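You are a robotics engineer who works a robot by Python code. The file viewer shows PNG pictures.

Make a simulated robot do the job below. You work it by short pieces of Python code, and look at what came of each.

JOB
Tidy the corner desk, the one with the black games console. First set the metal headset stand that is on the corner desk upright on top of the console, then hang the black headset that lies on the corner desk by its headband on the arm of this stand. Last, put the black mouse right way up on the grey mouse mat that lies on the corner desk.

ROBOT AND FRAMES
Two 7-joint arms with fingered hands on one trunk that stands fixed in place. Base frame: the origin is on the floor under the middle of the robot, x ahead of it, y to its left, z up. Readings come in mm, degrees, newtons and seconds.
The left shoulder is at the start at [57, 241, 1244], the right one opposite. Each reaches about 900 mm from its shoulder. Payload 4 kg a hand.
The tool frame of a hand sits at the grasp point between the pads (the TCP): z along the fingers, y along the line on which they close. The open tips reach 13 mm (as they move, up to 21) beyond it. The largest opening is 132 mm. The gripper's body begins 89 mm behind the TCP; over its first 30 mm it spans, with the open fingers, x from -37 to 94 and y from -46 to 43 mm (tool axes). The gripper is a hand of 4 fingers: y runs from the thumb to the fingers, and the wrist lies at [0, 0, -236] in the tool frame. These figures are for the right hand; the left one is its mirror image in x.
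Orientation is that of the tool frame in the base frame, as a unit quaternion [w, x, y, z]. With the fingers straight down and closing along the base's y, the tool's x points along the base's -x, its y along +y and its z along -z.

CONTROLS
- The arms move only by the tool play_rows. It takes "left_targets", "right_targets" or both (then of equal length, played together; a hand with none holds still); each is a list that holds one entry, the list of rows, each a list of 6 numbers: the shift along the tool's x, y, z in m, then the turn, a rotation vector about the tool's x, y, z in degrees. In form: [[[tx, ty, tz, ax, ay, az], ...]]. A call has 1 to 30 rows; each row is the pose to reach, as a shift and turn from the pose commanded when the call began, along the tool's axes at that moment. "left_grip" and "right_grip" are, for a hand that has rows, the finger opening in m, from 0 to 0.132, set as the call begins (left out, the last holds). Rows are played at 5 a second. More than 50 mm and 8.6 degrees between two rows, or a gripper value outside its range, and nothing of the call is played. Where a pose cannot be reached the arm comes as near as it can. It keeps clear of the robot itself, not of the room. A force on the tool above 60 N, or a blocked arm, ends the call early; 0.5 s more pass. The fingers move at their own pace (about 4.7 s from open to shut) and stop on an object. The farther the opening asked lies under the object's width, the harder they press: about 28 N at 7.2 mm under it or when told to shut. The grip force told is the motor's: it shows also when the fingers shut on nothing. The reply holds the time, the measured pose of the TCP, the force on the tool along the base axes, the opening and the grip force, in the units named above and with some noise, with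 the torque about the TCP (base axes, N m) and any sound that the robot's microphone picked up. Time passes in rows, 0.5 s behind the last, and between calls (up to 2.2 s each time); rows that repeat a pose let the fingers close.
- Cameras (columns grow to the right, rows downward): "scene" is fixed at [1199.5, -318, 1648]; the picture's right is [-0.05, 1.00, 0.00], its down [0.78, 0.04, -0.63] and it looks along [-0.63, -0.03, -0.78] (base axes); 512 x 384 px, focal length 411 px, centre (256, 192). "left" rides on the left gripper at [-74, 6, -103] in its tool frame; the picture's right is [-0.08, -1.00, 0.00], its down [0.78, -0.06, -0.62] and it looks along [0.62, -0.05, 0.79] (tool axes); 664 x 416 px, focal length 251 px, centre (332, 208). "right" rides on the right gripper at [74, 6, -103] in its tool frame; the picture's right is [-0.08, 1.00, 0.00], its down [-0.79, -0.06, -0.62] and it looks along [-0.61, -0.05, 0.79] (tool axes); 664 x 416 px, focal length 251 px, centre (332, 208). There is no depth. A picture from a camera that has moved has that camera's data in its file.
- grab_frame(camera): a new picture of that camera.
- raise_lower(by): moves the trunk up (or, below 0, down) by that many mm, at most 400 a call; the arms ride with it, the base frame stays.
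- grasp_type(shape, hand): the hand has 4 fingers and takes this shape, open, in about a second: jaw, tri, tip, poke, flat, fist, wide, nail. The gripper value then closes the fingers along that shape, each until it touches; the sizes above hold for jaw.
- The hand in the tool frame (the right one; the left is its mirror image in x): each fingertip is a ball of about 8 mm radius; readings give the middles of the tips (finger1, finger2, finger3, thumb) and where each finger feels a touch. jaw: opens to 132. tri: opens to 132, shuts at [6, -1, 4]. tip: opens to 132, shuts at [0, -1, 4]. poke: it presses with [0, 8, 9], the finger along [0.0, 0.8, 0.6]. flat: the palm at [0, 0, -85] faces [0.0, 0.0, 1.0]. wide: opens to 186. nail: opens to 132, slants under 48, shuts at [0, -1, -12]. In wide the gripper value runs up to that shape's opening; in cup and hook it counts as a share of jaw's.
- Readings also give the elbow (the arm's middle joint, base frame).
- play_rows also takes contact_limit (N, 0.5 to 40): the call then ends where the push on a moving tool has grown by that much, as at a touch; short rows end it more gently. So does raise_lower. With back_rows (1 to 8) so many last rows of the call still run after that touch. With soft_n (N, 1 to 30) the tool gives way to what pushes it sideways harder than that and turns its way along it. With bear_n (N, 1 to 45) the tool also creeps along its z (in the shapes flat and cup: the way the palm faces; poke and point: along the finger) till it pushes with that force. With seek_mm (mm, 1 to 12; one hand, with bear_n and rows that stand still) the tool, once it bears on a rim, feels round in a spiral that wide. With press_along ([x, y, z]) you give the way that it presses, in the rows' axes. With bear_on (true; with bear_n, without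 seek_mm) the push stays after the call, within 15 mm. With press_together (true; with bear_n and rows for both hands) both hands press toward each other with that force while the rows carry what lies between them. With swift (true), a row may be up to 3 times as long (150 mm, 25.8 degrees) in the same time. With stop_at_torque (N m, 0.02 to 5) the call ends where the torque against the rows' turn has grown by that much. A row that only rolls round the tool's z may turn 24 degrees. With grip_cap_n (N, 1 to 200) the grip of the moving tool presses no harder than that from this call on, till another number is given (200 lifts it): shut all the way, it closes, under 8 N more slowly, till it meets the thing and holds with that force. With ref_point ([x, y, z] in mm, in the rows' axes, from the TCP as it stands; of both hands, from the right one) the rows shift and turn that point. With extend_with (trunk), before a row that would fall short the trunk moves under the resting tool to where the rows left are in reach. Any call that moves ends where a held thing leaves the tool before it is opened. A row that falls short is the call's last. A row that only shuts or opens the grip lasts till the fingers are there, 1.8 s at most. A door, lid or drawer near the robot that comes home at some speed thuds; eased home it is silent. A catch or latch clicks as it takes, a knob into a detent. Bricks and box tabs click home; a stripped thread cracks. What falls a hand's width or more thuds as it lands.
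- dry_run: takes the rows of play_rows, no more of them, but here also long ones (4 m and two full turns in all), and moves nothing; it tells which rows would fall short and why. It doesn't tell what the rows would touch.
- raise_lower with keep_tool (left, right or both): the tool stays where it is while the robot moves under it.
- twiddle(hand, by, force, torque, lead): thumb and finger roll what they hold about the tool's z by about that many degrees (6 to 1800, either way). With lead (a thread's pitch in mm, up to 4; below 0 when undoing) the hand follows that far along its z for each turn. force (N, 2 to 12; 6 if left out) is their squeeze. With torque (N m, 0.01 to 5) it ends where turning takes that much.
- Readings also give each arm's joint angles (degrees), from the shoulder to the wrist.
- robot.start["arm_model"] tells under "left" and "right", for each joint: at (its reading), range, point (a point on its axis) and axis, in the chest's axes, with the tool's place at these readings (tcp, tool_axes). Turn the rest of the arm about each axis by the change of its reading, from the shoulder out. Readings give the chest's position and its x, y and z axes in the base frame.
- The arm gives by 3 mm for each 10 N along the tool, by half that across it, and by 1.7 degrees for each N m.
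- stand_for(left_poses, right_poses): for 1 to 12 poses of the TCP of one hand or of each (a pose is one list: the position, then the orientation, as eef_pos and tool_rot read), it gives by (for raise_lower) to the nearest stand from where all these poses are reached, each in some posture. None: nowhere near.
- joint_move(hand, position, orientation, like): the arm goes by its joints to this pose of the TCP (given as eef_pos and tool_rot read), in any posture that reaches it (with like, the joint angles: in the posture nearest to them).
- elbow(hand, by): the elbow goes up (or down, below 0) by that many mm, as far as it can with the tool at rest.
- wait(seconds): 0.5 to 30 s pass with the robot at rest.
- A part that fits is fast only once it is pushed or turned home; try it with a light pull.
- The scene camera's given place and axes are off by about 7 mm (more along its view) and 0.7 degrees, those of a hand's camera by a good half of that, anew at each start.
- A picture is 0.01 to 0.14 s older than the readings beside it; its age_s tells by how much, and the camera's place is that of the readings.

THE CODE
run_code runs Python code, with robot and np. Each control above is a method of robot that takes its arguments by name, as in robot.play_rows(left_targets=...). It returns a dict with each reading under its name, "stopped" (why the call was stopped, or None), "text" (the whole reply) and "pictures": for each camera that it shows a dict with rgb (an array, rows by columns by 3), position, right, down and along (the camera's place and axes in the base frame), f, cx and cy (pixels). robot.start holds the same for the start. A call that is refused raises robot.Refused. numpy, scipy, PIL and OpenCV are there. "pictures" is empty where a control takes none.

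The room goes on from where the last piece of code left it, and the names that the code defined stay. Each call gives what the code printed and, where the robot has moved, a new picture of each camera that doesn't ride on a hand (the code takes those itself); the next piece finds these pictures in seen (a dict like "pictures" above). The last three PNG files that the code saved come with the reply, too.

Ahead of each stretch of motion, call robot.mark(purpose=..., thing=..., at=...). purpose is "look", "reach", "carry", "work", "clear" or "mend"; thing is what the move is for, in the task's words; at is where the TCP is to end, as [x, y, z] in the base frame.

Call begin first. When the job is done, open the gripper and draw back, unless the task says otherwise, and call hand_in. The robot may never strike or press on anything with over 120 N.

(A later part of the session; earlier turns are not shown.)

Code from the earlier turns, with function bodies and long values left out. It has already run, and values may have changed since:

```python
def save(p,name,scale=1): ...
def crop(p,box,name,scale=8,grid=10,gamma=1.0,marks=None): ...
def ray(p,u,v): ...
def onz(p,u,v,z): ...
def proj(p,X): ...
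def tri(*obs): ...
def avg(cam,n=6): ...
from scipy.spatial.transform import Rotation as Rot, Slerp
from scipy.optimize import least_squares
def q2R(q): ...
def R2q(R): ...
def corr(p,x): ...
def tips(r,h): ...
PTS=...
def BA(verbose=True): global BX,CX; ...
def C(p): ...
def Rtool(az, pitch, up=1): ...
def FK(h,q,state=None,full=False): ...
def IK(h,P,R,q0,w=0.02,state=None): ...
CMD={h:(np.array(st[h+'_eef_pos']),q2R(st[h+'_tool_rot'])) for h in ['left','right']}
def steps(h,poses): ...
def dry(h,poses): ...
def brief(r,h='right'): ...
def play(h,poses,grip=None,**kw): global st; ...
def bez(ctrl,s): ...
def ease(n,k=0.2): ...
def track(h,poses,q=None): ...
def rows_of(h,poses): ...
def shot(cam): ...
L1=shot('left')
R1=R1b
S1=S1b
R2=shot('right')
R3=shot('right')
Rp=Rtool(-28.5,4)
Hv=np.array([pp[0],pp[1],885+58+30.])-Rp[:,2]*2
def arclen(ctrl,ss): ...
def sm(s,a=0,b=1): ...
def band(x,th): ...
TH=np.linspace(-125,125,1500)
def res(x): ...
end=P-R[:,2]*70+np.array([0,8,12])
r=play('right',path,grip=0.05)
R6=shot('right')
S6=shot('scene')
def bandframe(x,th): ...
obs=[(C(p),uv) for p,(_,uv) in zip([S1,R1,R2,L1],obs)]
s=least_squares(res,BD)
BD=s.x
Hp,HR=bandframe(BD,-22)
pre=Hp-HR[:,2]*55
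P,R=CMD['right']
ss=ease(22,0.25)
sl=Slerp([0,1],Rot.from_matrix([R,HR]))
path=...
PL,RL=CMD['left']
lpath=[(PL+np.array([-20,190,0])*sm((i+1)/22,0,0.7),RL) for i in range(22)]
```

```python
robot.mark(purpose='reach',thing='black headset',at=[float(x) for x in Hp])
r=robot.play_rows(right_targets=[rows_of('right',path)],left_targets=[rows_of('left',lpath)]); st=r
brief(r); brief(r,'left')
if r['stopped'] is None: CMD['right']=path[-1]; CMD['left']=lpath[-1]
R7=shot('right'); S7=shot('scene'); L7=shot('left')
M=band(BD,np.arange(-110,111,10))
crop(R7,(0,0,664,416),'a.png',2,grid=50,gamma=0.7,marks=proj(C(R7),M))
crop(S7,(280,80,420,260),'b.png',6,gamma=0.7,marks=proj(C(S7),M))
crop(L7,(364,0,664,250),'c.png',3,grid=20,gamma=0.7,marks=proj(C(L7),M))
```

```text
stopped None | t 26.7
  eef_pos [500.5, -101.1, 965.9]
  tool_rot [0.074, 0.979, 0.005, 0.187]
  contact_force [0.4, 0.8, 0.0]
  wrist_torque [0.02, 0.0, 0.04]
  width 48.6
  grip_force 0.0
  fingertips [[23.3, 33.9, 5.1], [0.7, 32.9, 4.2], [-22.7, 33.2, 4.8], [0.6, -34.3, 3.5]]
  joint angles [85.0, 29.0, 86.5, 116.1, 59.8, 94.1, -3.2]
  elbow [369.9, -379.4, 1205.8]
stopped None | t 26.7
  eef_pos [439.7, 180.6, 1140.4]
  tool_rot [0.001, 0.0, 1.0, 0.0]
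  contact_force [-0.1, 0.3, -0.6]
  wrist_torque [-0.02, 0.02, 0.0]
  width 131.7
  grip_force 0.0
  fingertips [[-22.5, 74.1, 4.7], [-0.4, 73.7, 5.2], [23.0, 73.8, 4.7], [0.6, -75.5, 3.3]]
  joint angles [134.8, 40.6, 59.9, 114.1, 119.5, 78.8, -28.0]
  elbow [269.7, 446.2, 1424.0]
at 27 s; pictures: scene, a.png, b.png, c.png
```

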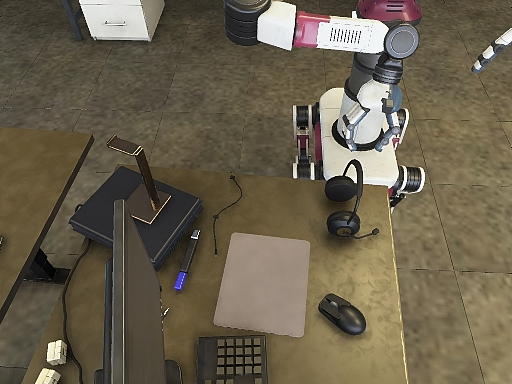

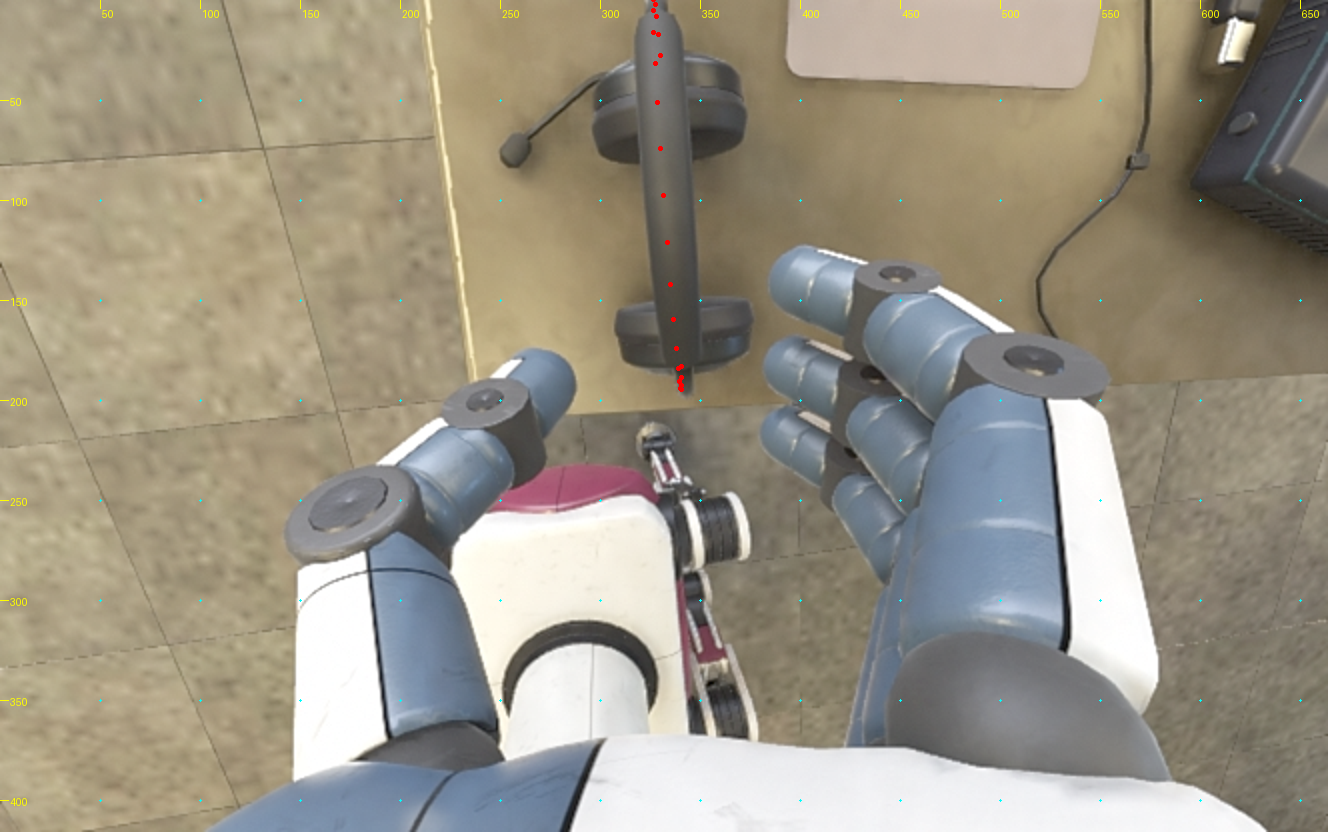

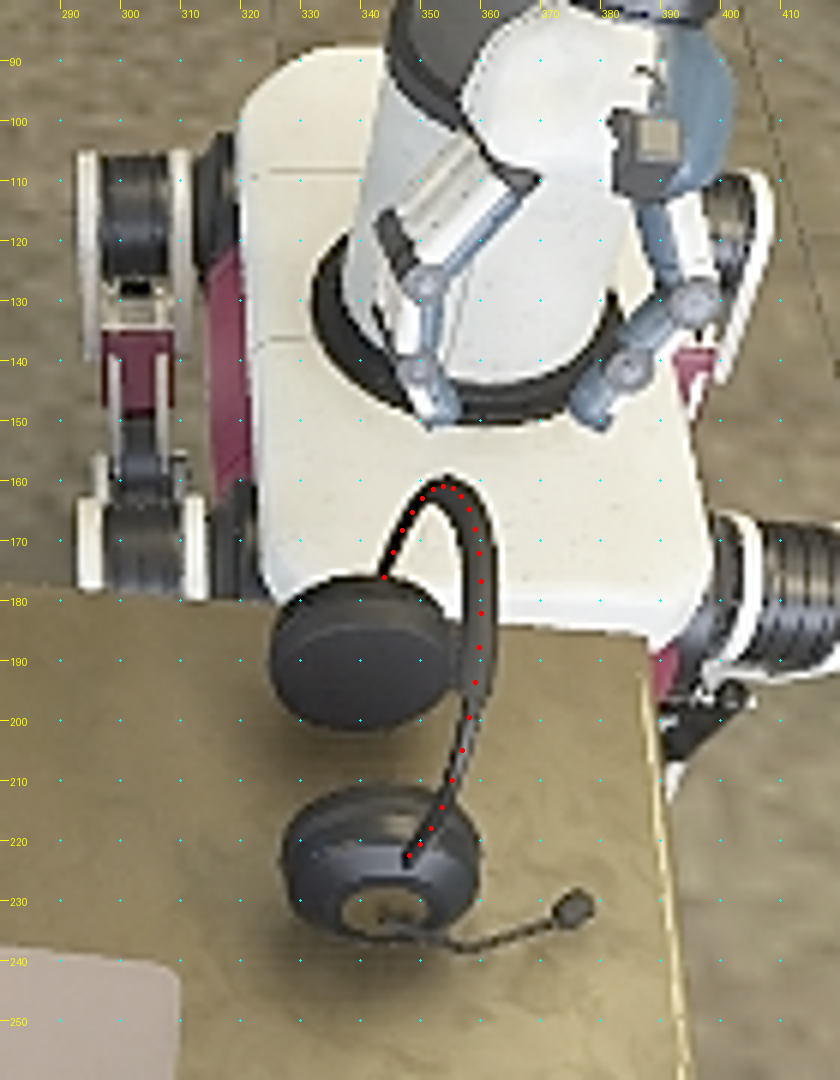

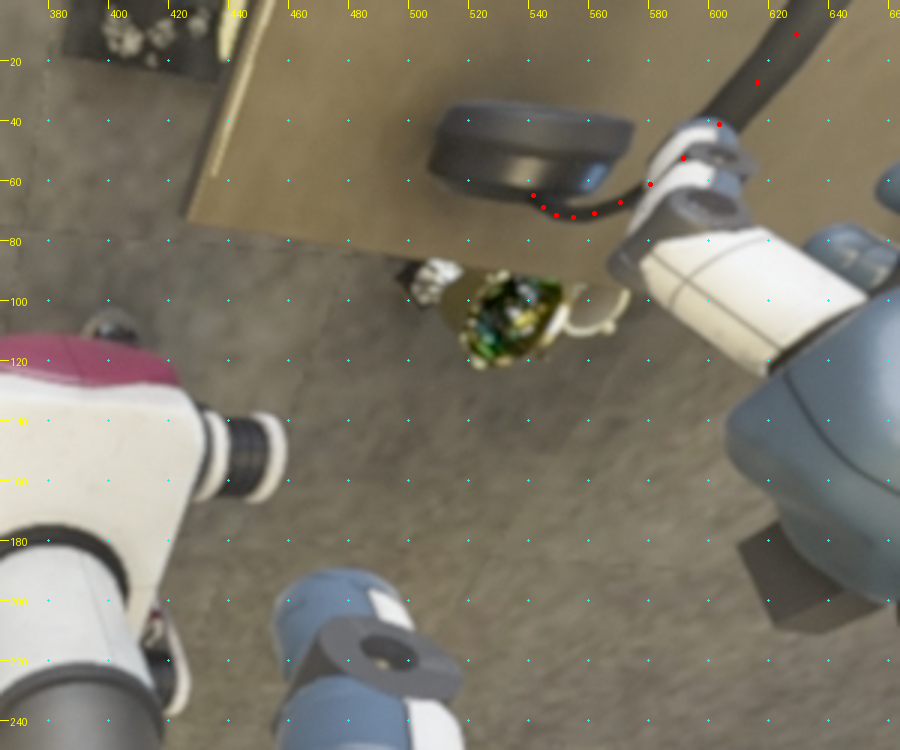

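```python
import cv2
obs+= [(C(R7),[(329.5,15),(331,40),(333,80),(335.5,115),(338,145),(341,182)]),(C(L7),[(634,1),(621,20),(607,39),(575,66),(556,71.5)])]
s=least_squares(res,BD); BD=s.x; print(BD.round(1))
# silhouette fit of the pad as an oval tube
sil=[(C(R2),[(93.5,226),(90,205),(87.5,181),(93.5,142),(116,113),(138,101.5),(165,104),(182,111),(141.5,219),(138,199),(135.5,181),(138,151),(145,135.5),(156,128.5),(167,129),(177,132.5)]),
(C(R1),[(10,122),(32,102),(58,96.5),(84,98),(104,103),(42,186),(40,160),(46,136),(58,123),(74,118),(91,118),(104,121)]),
(C(R7),[(317.5,20),(341,20),(321,85),(346.5,85),(323,115),(348,115),(326.5,145),(349.5,145),(332,183),(350.5,183)]),
(C(L7),[(626,0),(644,0),(614,20),(629,20),(600,38)]),
(C(L1),[(433.5,0),(449.5,0),(426,30),(441,30)]),
(C(S1),[(357,175),(363,175),(357,185),(363,185)])]
def sres(y):
    x=np.r_[y[:7],0]; ths=np.linspace(-50,50,201); X=band(x,ths); T=band(x,ths+.1)-band(x,ths-.1); T/=np.linalg.norm(T,axis=1)[:,None]
    n=bandframe(x,0)[1][:,1]; Rd=np.cross(T,n); out=[]
    for p,uv in sil:
        for u,v in uv:
            o,d=ray(p,u,v)
            ts=((X-o)@d); ts=np.linspace(ts.min()-10,ts.max()+10,300); Q=o+ts[:,None]*d
            w=(Q-X[0])@n; Qp=Q-np.outer(w,n); i=np.linalg.norm(Qp[:,None]-X[None],axis=2).argmin(1)
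            rr=np.einsum('ij,ij->i',Qp-X[i],Rd[i])
            out.append((np.sqrt((w/y[7])**2+(rr/y[8])**2).min()-1)*np.sqrt(y[7]*y[8]))
    return np.r_[out,(y[:7]-BD[:7])/np.array([3,3,3,2,1,3,3])]
s=least_squares(sres,np.r_[BD[:7],8,4.5],diff_step=1e-4); print(s.x.round(1)); print(s.fun.round(1))
PD=np.r_[s.x[:7],0]
print(band(BD,[-40,-22,-5,0]).round(1)); print(band(PD,[-40,-22,-5,0]).round(1))
```

```text
[ 5.504e+02 -1.204e+02  8.431e+02 -8.000e-01  8.700e+00  7.930e+01
  7.730e+01 -1.000e-01]
[ 5.493e+02 -1.221e+02  8.430e+02 -3.000e-01  9.600e+00  7.670e+01
  7.800e+01  7.400e+00  7.500e+00]
[ 0.6  0.4  0.6  0.7 -0.1  0.3 -0.4 -0.6  0.3  0.6  0.3  0.2  0.   0.4
  1.   1.2  0.6  1.6  0.8  0.3  0.3  0.4  0.4 -0.5 -1.1 -0.8 -0.7 -0.6
 -0.8  1.2 -0.8  1.9 -0.4  1.7 -0.6  1.4 -0.6  0.5  1.4 -3.4 -0.2 -3.6
 -1.3  1.  -0.9  0.7 -0.7 -0.4 -0.8 -0.6 -0.7 -0.3 -0.6 -0.   0.2  0.9
 -0.9  0.2]
[[ 499.6 -110.7  901.8]
 [ 520.9 -109.2  914.1]
 [ 543.7 -108.7  919.3]
 [ 550.7 -108.8  919.6]]
[[ 500.1 -111.8  901.9]
 [ 520.7 -109.8  914.3]
 [ 542.7 -109.   919.6]
 [ 549.4 -109.   919.9]]
at 27 s; pictures: none, as the robot has not moved
```

```python
Hp=np.array([520.7,-110.2,914.3]); G=Hp-HR[:,2]*0.5+HR[:,1]*0.5
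P,R=CMD['right']
path=[(P+(G-P)*s,HR) for s in ease(7,0.3)]
r=play('right',path,grip=0.032); brief(r)
R8=shot('right'); L8=shot('left')
Rm=q2R(r['right_tool_rot']); print('band in tool',((band(PD,[-39,-22,-5])-r['right_eef_pos'])@Rm).round(1))
M=band(PD,np.arange(-110,111,10))
crop(R8,(0,0,664,416),'a.png',2,grid=50,gamma=0.7,marks=proj(C(R8),M))
crop(L8,(464,0,664,150),'c.png',4,grid=20,gamma=0.7,marks=proj(C(L8),M))
```

```text
stopped None | t 28.4
  eef_pos [521.6, -109.0, 915.5]
  tool_rot [0.075, 0.98, 0.006, 0.186]
  contact_force [0.5, 0.0, 0.2]
  wrist_torque [0.01, -0.03, 0.01]
  width 32.8
  grip_force 0.1
  fingertips [[23.0, 22.9, 4.9], [0.0, 24.5, 5.4], [-23.3, 23.4, 4.8], [0.3, -25.5, 2.7]]
  joint angles [81.7, 29.0, 82.6, 110.3, 55.1, 87.9, -5.8]
  elbow [367.2, -383.1, 1189.9]
band in tool [[-23.8   1.1   4.6]
 [ -1.3   0.6   0.9]
 [ 21.2   0.3   3.9]]
at 28 s; pictures: scene, a.png, c.png
```

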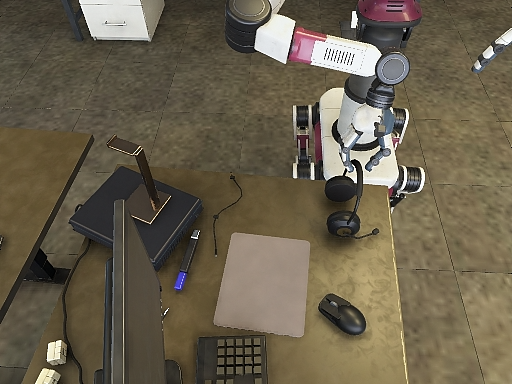

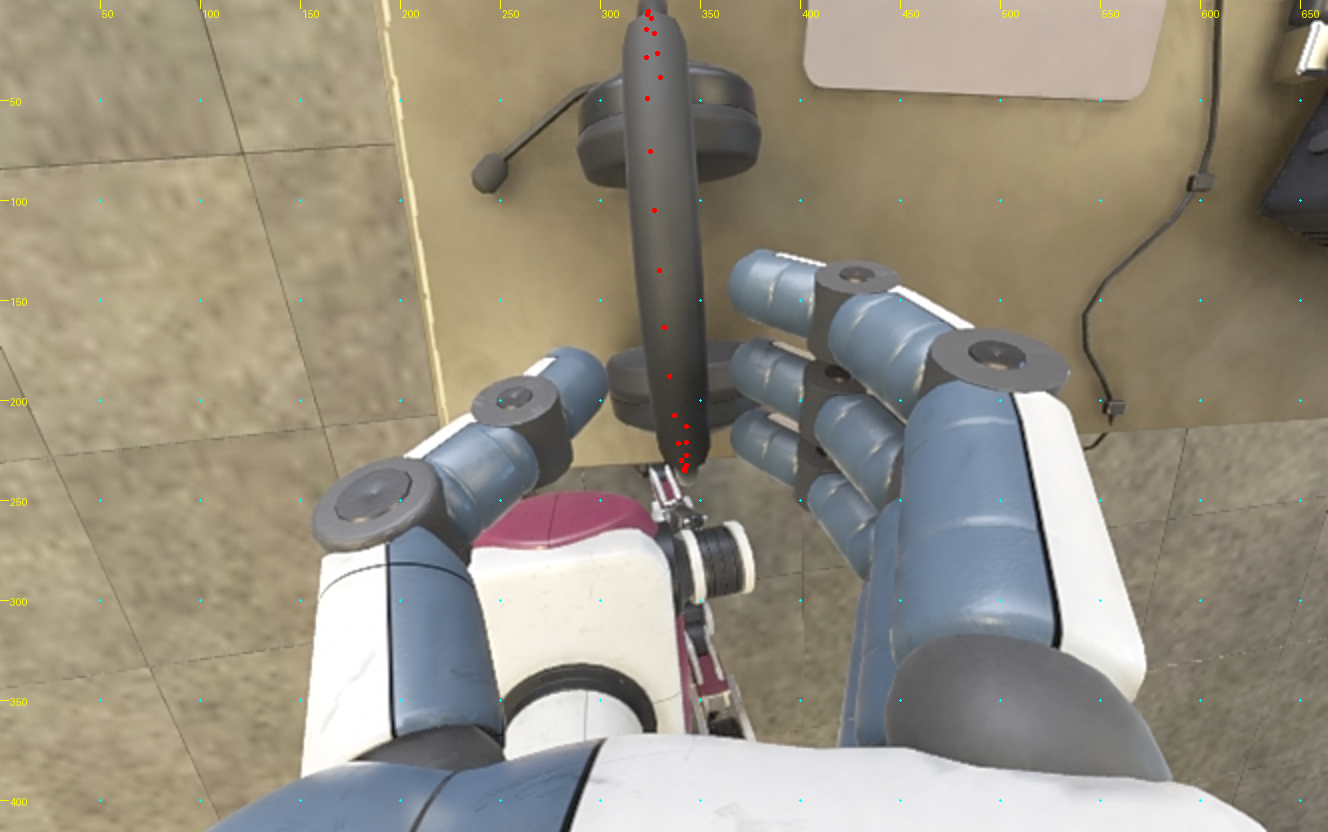

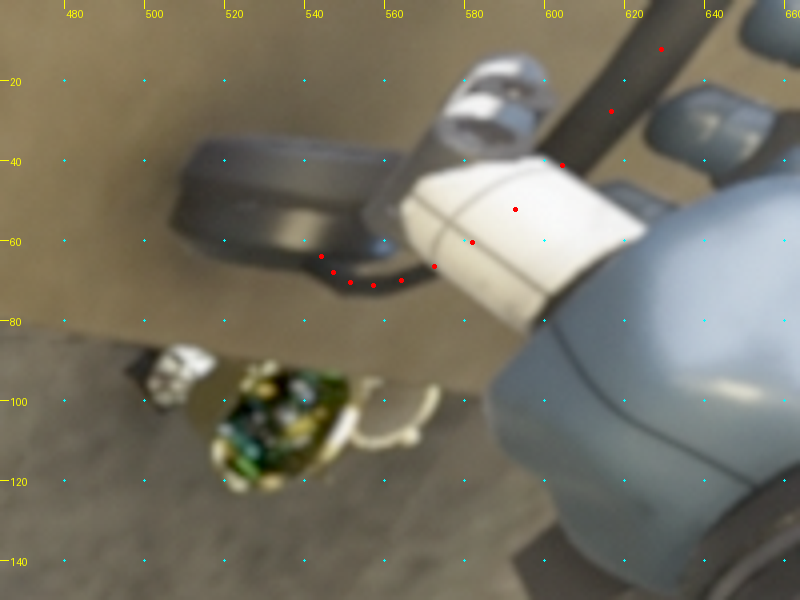

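```python
P,R=CMD['right']; P=P+R[:,1]*1.8
r=play('right',[(P,R)]*5,grip=0.0,grip_cap_n=22); brief(r); print(r.get('right_touch'))
R9=shot('right'); L9=shot('left'); S9=shot('scene')
crop(R9,(0,0,664,416),'a.png',2,grid=50,gamma=0.7,marks=proj(C(R9),M))
crop(S9,(280,80,420,260),'b.png',6,gamma=0.7,marks=proj(C(S9),M))
```

```text
stopped None | t 29.9
  eef_pos [521.1, -110.8, 915.5]
  tool_rot [0.075, 0.98, 0.006, 0.186]
  contact_force [0.6, 0.1, 0.0]
  wrist_torque [-0.03, -0.01, -0.05]
  width 10.1
  grip_force 21.8
  fingertips [[22.4, 12.0, 4.7], [-0.2, 11.6, 6.2], [-23.8, 12.8, 5.4], [0.8, -16.0, 4.4]]
  joint angles [81.7, 29.4, 82.5, 110.5, 55.0, 87.8, -5.9]
  elbow [368.1, -383.2, 1184.2]
[[23.0, 6.7, 5.3], [-0.4, 7.5, 5.6], [-23.2, 6.0, 5.0], [-0.5, -9.4, 3.9]]
at 30 s; pictures: scene, a.png, b.png
```

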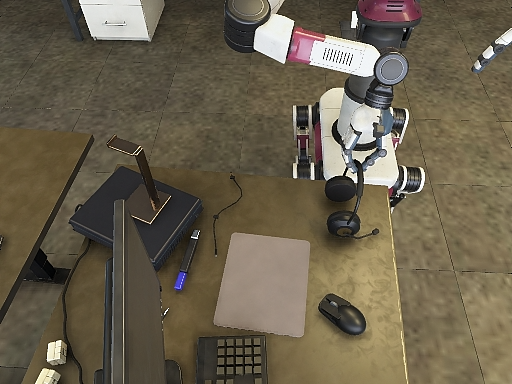

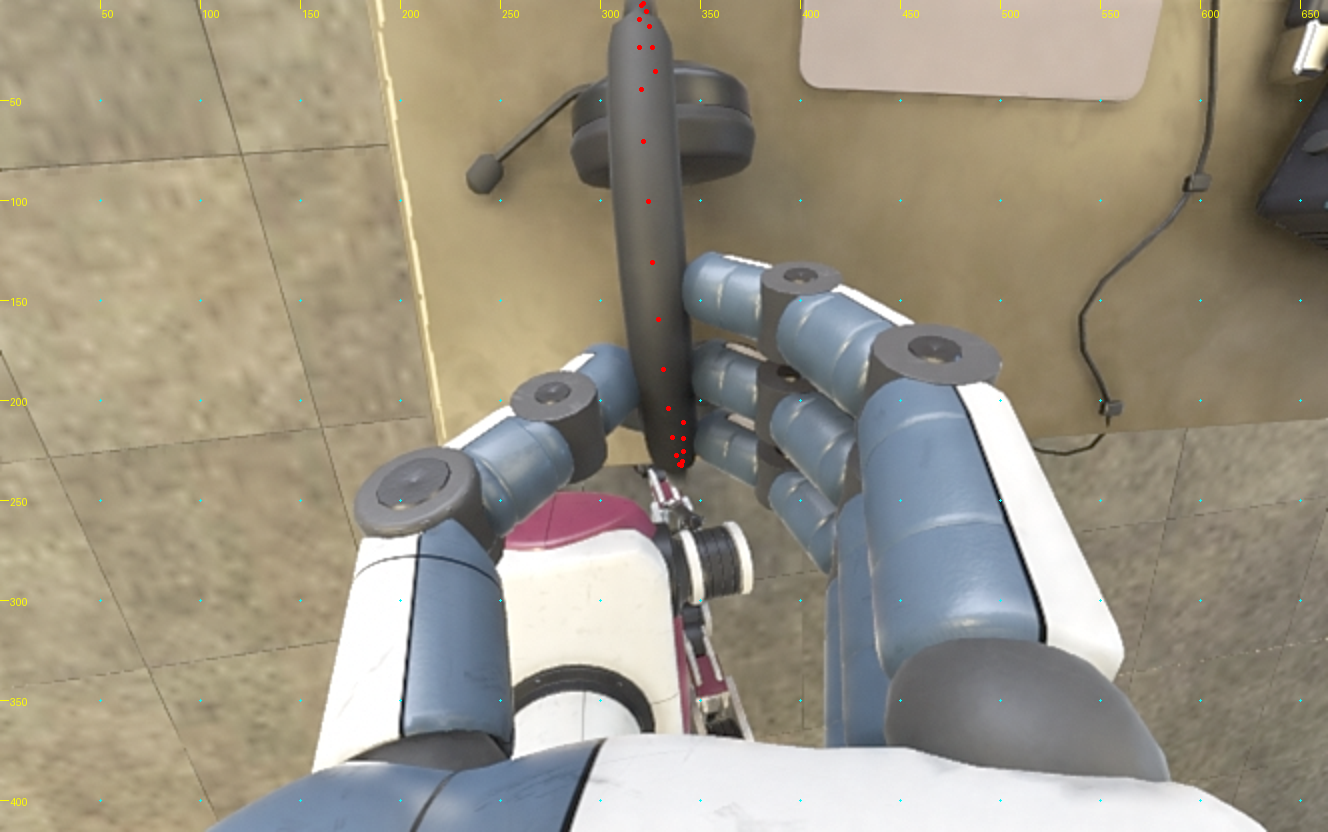

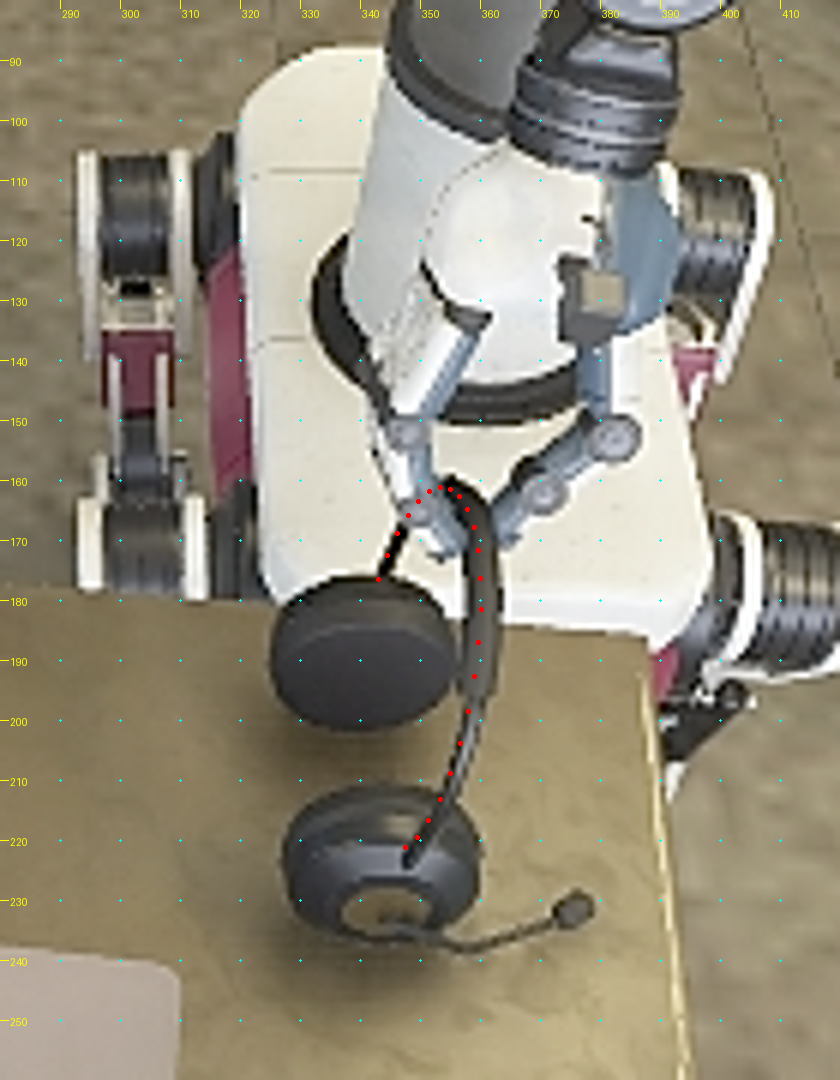

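```python
Gp,GR=np.array(st['right_eef_pos']),q2R(st['right_tool_rot'])
HD=PD.copy(); HD[1]=-121.2; HD[3]=-0.6; HD[4]=9.6
A0,AF=bandframe(HD,0)
Atool=GR.T@(A0-Gp); Ftool=GR.T@AF; print(Atool.round(1))
Mtool=(band(HD,np.arange(-110,111,10))-Gp)@GR
armc=np.array([579.8,-640.5,1015.]); FT=Rtool(-22,90); armdir=FT[:,1]
RH=FT@Ftool.T
def hangpose(back,up): return armc+[0,0,6+up]-armdir*back-RH@Atool
Hv=hangpose(115,28)
P,R=CMD['right']
ss=ease(26,0.25); sl=Slerp([0,1],Rot.from_matrix([R,RH]))
path=[(p,sl(sm(s,0.04,0.9)).as_matrix()) for p,s in zip(arclen([P,P+[0,0,110],P+[40,-90,145],Hv-armdir*90+[0,0,5],Hv],ss),ss)]
print(np.array([p for p,_ in path]).round(0)[::2])
d=dry('right',path+[(hangpose(0,20),RH),(hangpose(0,-5),RH)])
if 'every row' in d['text']:
    robot.mark(purpose='carry',thing='black headset',at=[float(x) for x in hangpose(0,0)])
    r=play('right',path); brief(r); print(r.get('right_touch'))
    R10=shot('right'); S10=shot('scene')
    def Mnow(): return np.array(st['right_eef_pos'])+Mtool@q2R(st['right_tool_rot']).T
    SP=np.array([BX[n] for n in ['pb2','pb4','panr','pant','paft','pptn','plipn','plipf']])
    crop(R10,(0,0,664,416),'a.png',2,grid=50,gamma=0.7,marks=proj(C(R10),np.r_[Mnow(),SP]))
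    crop(S10,(90,70,250,250),'b.png',6,gamma=0.7,marks=proj(C(S10),np.r_[Mnow(),SP]))
```

```text
[28.1 -2.4  5.9]
[[ 520. -112.  917.]
 [ 521. -113.  932.]
 [ 524. -121.  962.]
 [ 534. -148.  998.]
 [ 548. -189. 1022.]
 [ 562. -236. 1035.]
 [ 575. -284. 1043.]
 [ 587. -332. 1047.]
 [ 596. -382. 1048.]
 [ 602. -432. 1048.]
 [ 604. -478. 1047.]
 [ 601. -509. 1045.]
 [ 596. -523. 1044.]]
steps 28 (np.float64(115.3), np.float64(2.1))
every row is in reach
right fingertips at the last pose, as now bent (base frame): [[569.0, -652.0, 1014.0], [550.0, -643.0, 1005.0], [529.0, -636.0, 998.0], [560.0, -617.0, 1008.0]]
stopped None | t 35.7
  eef_pos [597.0, -526.5, 1042.4]
  tool_rot [0.027, 0.963, -0.194, 0.184]
  contact_force [0.5, -0.5, -2.8]
  wrist_torque [-0.02, 0.07, 0.04]
  width 10.1
  grip_force 21.7
  fingertips [[22.4, 12.0, 4.7], [-0.2, 11.6, 6.2], [-23.8, 12.8, 5.4], [0.2, -14.8, 2.6]]
  joint angles [90.0, 70.1, 95.3, 86.1, 76.5, 76.5, -50.2]
  elbow [202.7, -553.8, 1242.5]
[[23.0, 6.1, 5.1], [-0.7, 6.5, 4.5], [-23.2, 6.6, 4.7], [-0.2, -9.7, 4.1]]
at 36 s; pictures: scene, a.png, b.png
```

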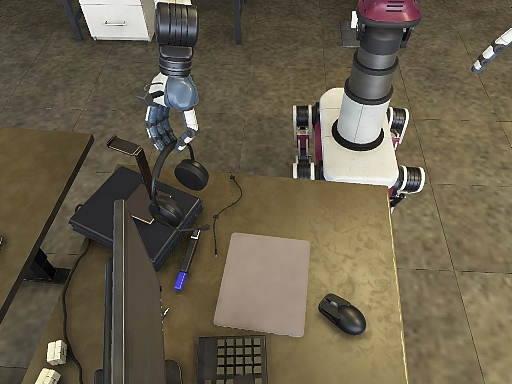

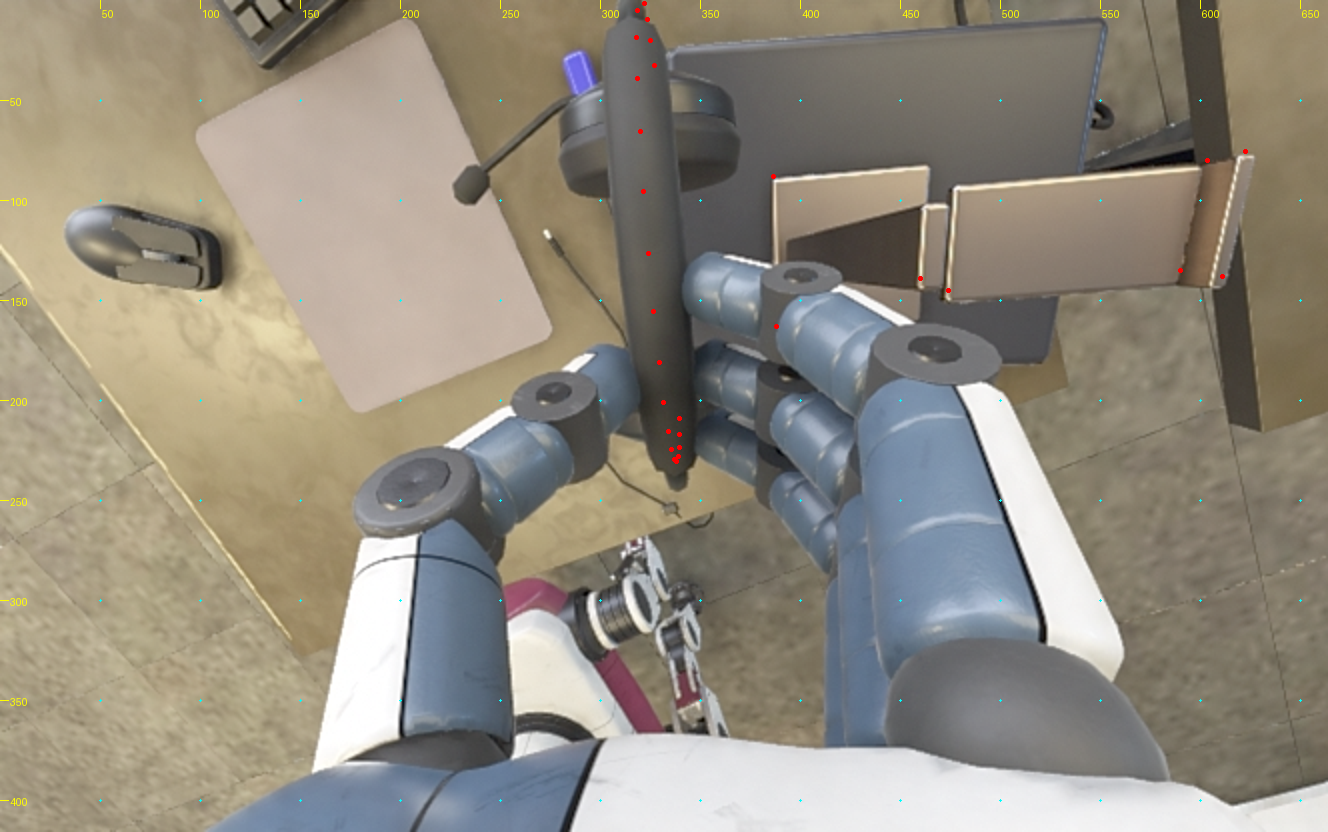

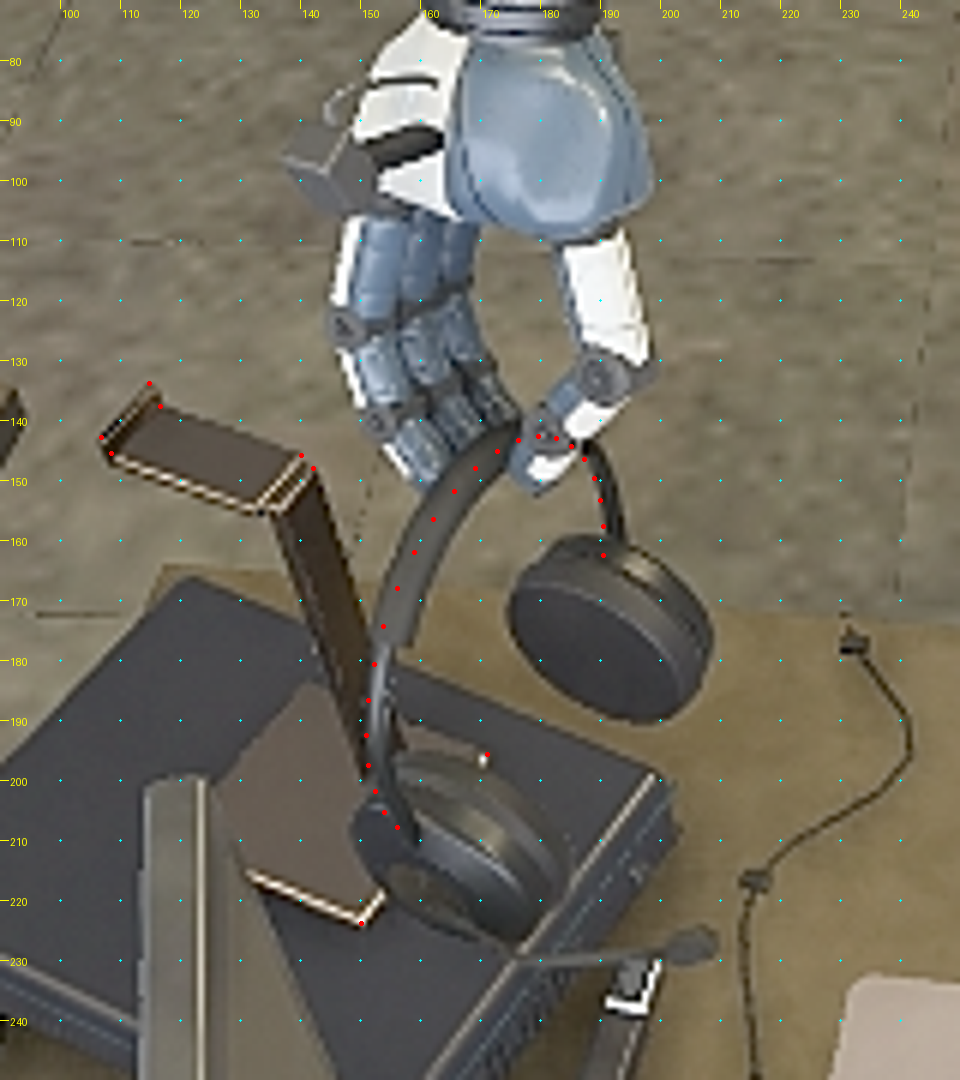

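```python
c10=C(R10)
cs=np.array([onz(c10,u,v,1015) for u,v in [(473,150),(476,92),(600,83),(591,144)]]); print(cs.round(1),cs.mean(0))
print(tri((c10,473,150),(C(R6),351.5,46),(C(S6),140.3,146)),tri((c10,591,144),(C(R6),462,32.5),(C(S6),116.5,137.3)))
Pn=np.array(st['right_eef_pos']); Rn=q2R(st['right_tool_rot'])
mic1,_=tri((c10,235.5,92.5),(C(S10),205.5,227.5)); mic0,_=tri((C(R9),242,87),(C(S9),375.5,231.5))
print('mic in tool',(GR.T@(mic0-Gp)).round(1),(Rn.T@(mic1-Pn)).round(1),'shift in band frame',(Ftool.T@(Rn.T@(mic1-Pn)-GR.T@(mic0-Gp))).round(1))
print('far cup inner edge',((onz(c10,295,98,880)-armc)@FT).round(1))
print('near cup inner face',((onz(C(S10),189,178,903)-armc)@FT).round(1))
print('apex',((Pn+Rn@Atool-armc)@FT).round(1))
```

```text
[[ 575.3 -604.6 1015. ]
 [ 604.4 -615.6 1015. ]
 [ 579.4 -673.7 1015. ]
 [ 549.6 -663.6 1015. ]] [ 577.17456081 -639.36646221 1015.        ]
(array([ 576.3, -605.4, 1014.6]), [1.3, 0.6, 1.3]) (array([ 552.2, -663.5, 1015.4]), [2.4, 1.4, 2.0])
mic in tool [ 17.6 -94.7 174.3] [  12.3 -100.3  167.7] shift in band frame [-7.4 -5.5 -4.2]
far cup inner edge [  37.6 -156.3  135. ]
near cup inner face [ -55.  -113.1  112. ]
apex [   1.6 -114.1  -32.2]
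at 36 s; pictures: none, as the robot has not moved
```

```python
dR=Ftool@Rot.from_rotvec(np.radians([1.7,-2,0])).as_matrix()@Ftool.T
g0=np.array([0,-2,3.])
Atool=g0+dR@(Atool-g0); Mtool=g0+(Mtool-g0)@dR.T; Ftool=dR@Ftool
armc=np.array([577.7,-639.7,1015.]); FT=Rtool(-22.5,90); armdir=FT[:,1]; RH=FT@Ftool.T
P,R=CMD['right']; E=hangpose(5,10)
ss=ease(12,0.3); sl=Slerp([0,1],Rot.from_matrix([R,RH]))
path=[(p,sl(sm(s,0,0.5)).as_matrix()) for p,s in zip(arclen([P,hangpose(50,26),hangpose(5,28),E],ss),ss)]
r=play('right',path); brief(r)
R11=shot('right'); S11=shot('scene')
crop(R11,(0,0,664,416),'a.png',2,grid=50,gamma=0.7,marks=proj(C(R11),np.r_[Mnow(),cs]))
crop(S11,(70,70,230,250),'b.png',6,gamma=0.7,marks=proj(C(S11),np.r_[Mnow(),SP]))
```

```text
stopped None | t 38.4
  eef_pos [552.4, -626.4, 1025.2]
  tool_rot [0.045, 0.96, -0.193, 0.198]
  contact_force [0.0, 0.1, -2.2]
  wrist_torque [0.01, 0.06, 0.02]
  width 10.0
  grip_force 22.1
  fingertips [[22.4, 12.0, 4.7], [-0.2, 11.6, 6.2], [-23.8, 12.8, 5.4], [0.2, -15.8, 4.0]]
  joint angles [89.2, 79.6, 92.6, 82.4, 78.5, 69.4, -62.5]
  elbow [149.5, -572.3, 1241.5]
at 38 s; pictures: scene, a.png, b.png
```

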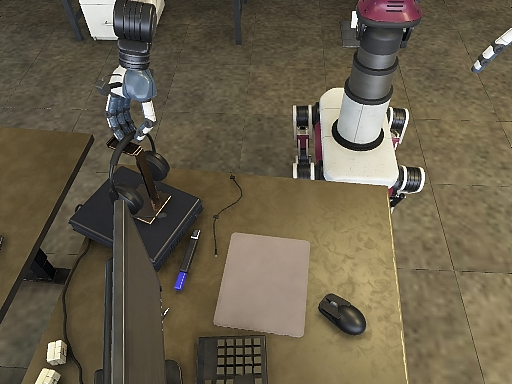

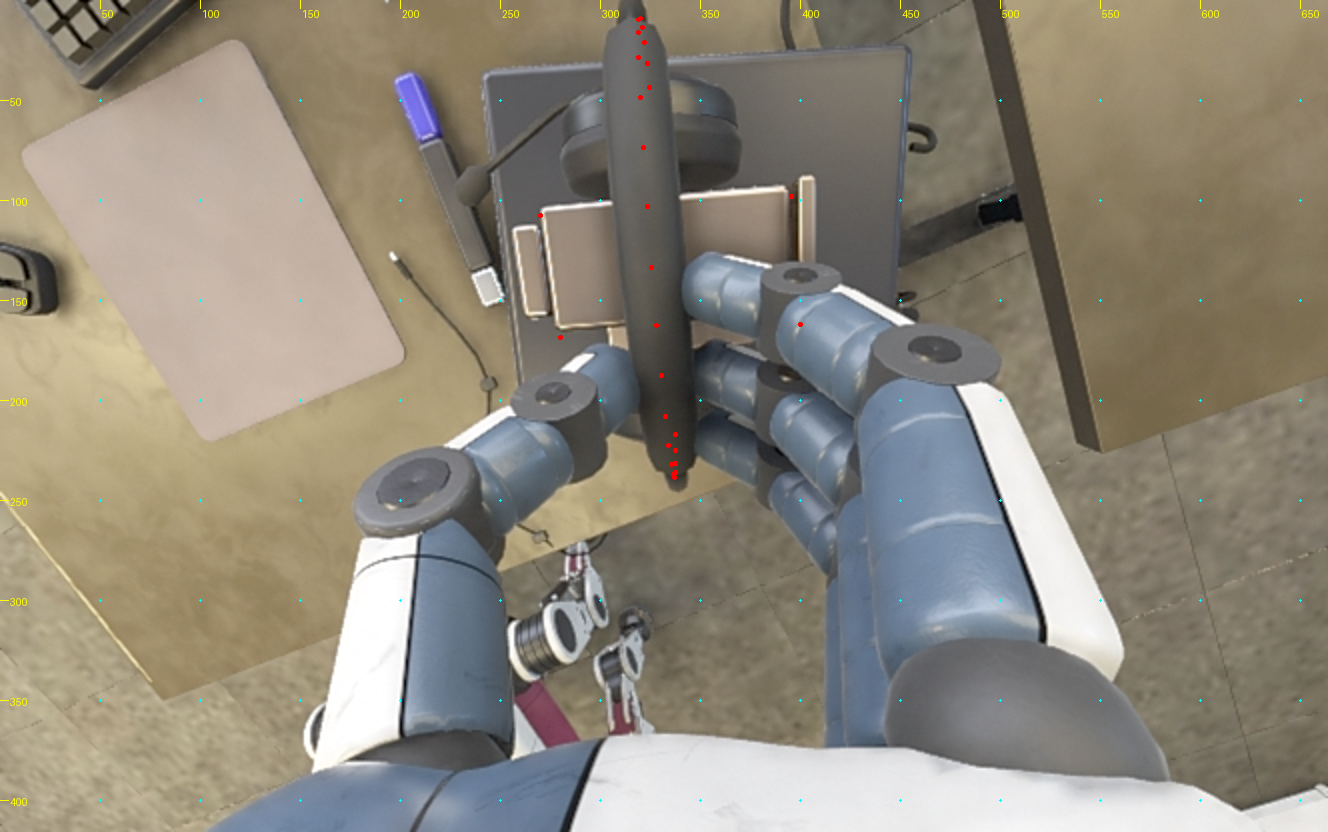

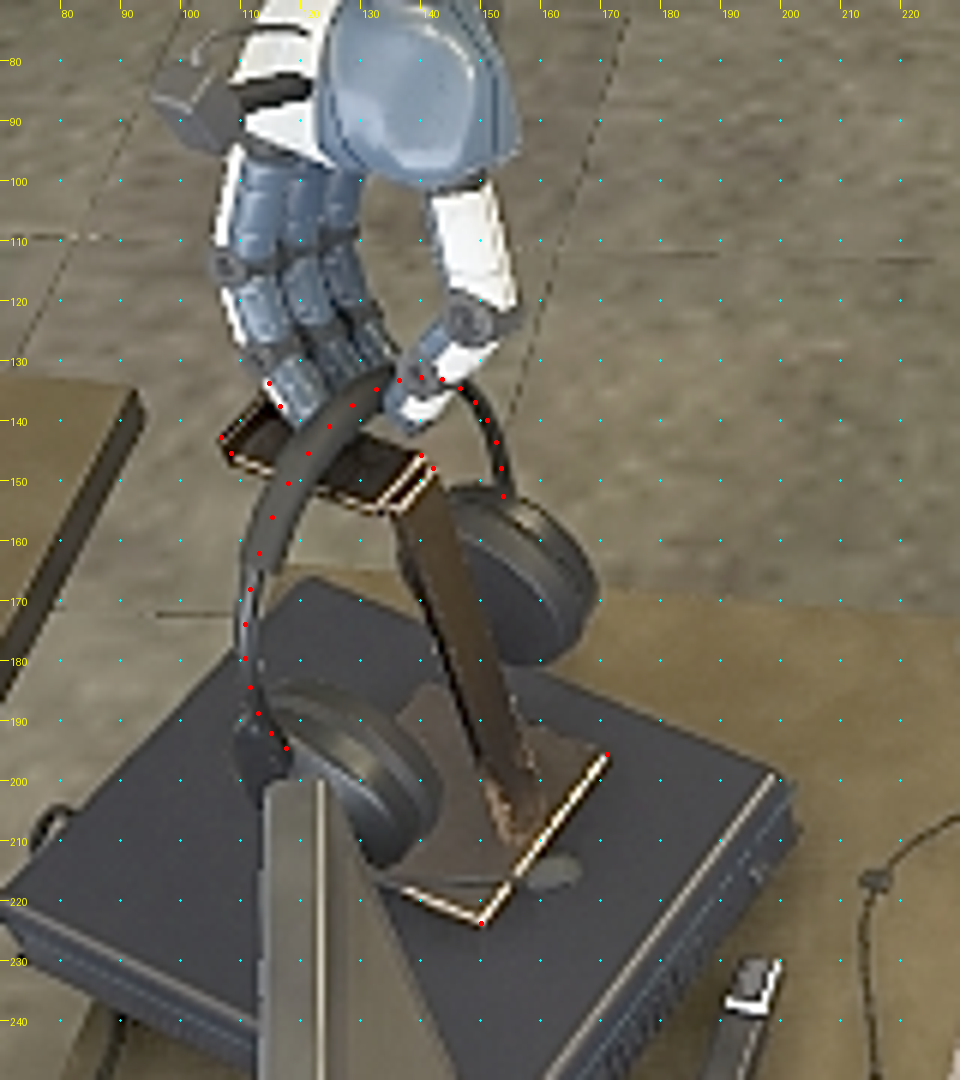

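```python
P,R=CMD['right']
path=[(P+FT[:,0]*min(2,dz/2)-[0,0,dz],R) for dz in (2,4,6,7.5,9,10.5,12,13.5,15,16.5)]
r=play('right',path,contact_limit=2.5); brief(r); print(r.get('right_touch'))
R12=shot('right'); S12=shot('scene')
crop(R12,(0,0,664,416),'a.png',2,grid=50,gamma=0.7)
crop(S12,(70,70,230,250),'b.png',6,gamma=0.7,marks=proj(C(S12),SP))
```

```text
stopped stopped in row 5 (right hand): the force on the tool changed by as much as was asked; the commanded pose now lies on the row's line, as far along as the tool got | t 40.0
  eef_pos [554.9, -630.1, 1020.1]
  tool_rot [0.045, 0.96, -0.193, 0.198]
  contact_force [-0.3, -0.1, -2.2]
  wrist_torque [-0.02, 0.06, 0.02]
  width 10.2
  grip_force 22.3
  fingertips [[22.4, 12.0, 4.7], [-0.2, 11.6, 6.2], [-23.8, 12.8, 5.4], [0.2, -15.8, 4.0]]
  joint angles [89.0, 79.3, 92.2, 81.7, 78.5, 68.7, -62.7]
  elbow [148.6, -574.5, 1241.0]
[[21.6, 7.5, 5.3], [-0.6, 7.8, 4.9], [-23.7, 6.7, 4.6], [-0.2, -9.2, 4.1]]
at 40 s; pictures: scene, a.png, b.png
```

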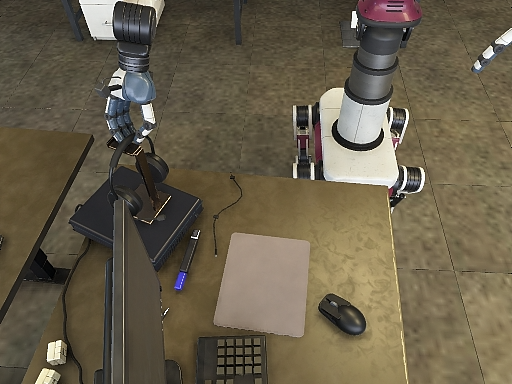

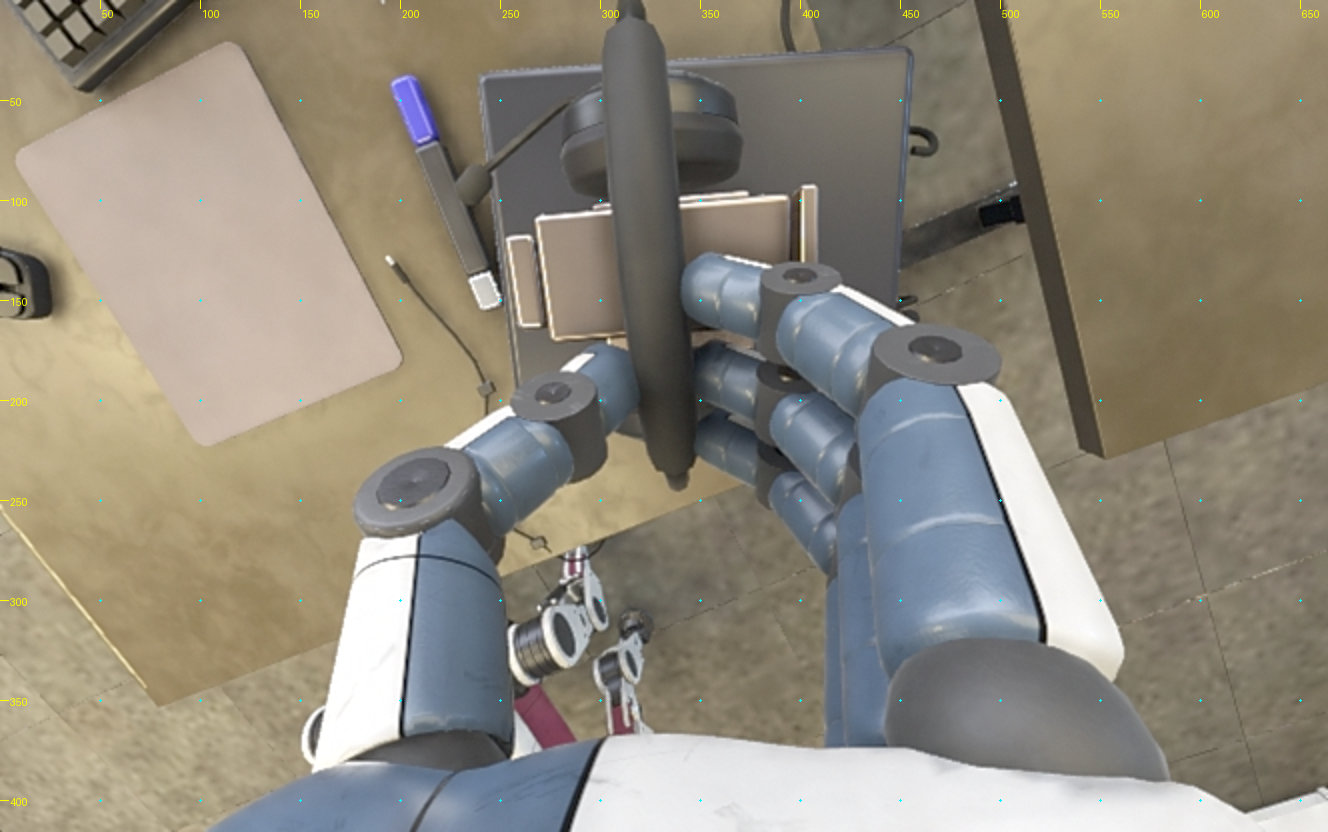

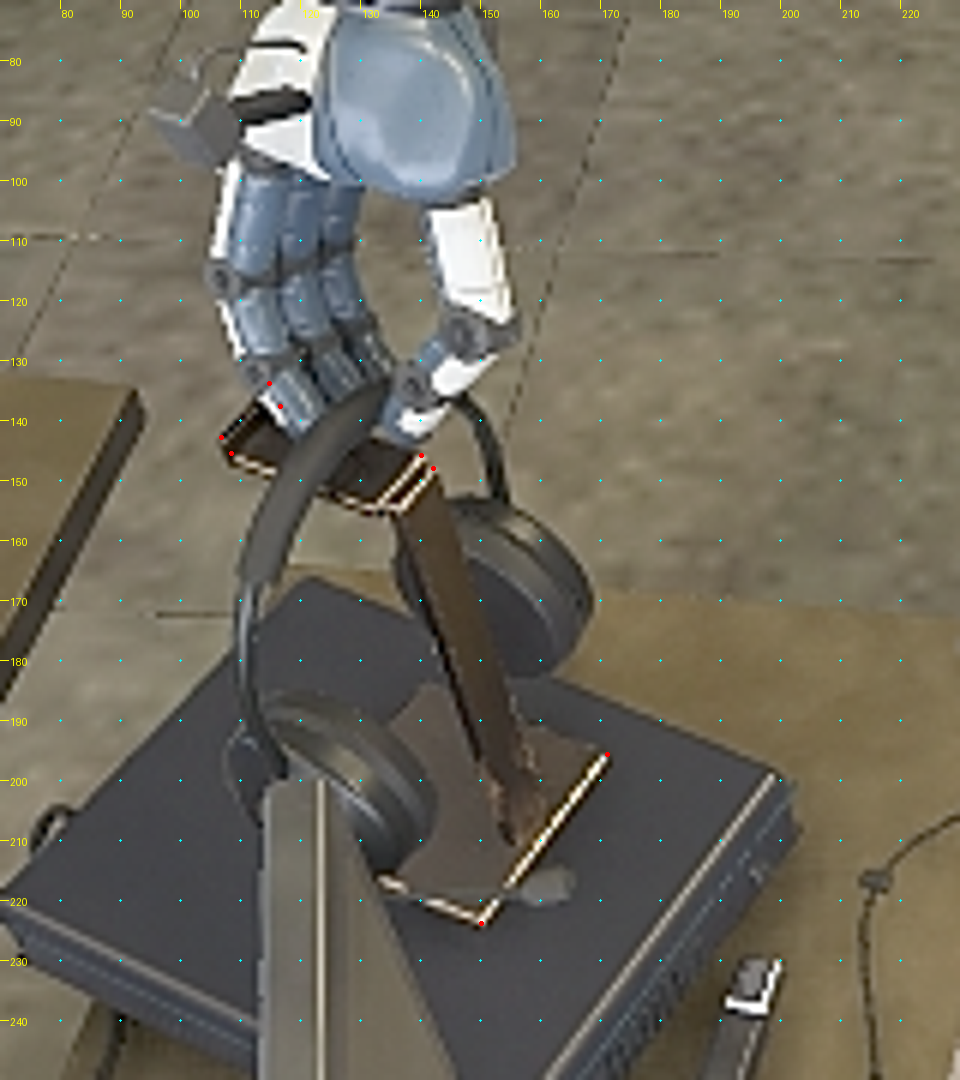

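```python
P,R=CMD['right']; R=RH; CMD['right']=(P,R)
E=P-R[:,2]*60+np.array([0,0,5])
robot.mark(purpose='clear',thing='black headset',at=[float(x) for x in E])
r=play('right',[(P-[0,0,1.0],R)]*3,grip=0.027); brief(r); print(r.get('right_touch'), [l for l in r['text'].split('\n') if 'sound' in l or 'hear' in l])
R13=shot('right'); crop(R13,(0,0,664,416),'c.png',2,grid=50,gamma=0.7)
if r['stopped'] is None and r['right_width']>22:
    P,R=CMD['right']
    r=play('right',[(P+(E-P)*s,R) for s in ease(7,0.35)]); brief(r)
R14=shot('right'); S14=shot('scene')
crop(R14,(0,0,664,416),'a.png',2,grid=50,gamma=0.7)
crop(S14,(70,70,230,250),'b.png',6,gamma=0.7,marks=proj(C(S14),SP))
```

```text
stopped None | t 41.8
  eef_pos [554.7, -629.9, 1020.3]
  tool_rot [0.046, 0.959, -0.194, 0.199]
  contact_force [-0.4, 0.2, 3.1]
  wrist_torque [-0.06, -0.01, -0.02]
  width 26.0
  grip_force 0.0
  fingertips [[23.0, 24.2, 4.4], [0.8, 22.5, 5.8], [-23.1, 20.5, 4.3], [-0.5, -23.5, 4.8]]
  joint angles [89.0, 79.3, 92.1, 81.8, 78.4, 68.6, -62.6]
  elbow [148.6, -574.5, 1241.0]
[[17.6, 22.9, 14.6], None, None, None] []
stopped None | t 43.5
  eef_pos [533.2, -617.4, 1080.8]
  tool_rot [0.046, 0.959, -0.194, 0.2]
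  contact_force [-1.1, -0.3, 0.1]
  wrist_torque [0.0, -0.01, -0.03]
  width 25.8
  grip_force 0.1
  fingertips [[22.7, 22.9, 5.7], [0.2, 20.8, 5.6], [-23.1, 20.5, 4.3], [-0.5, -23.5, 4.8]]
  joint angles [95.5, 82.3, 94.5, 87.6, 78.6, 77.9, -61.6]
  elbow [130.9, -575.9, 1252.2]
at 44 s; pictures: scene, c.png, a.png, b.png
```

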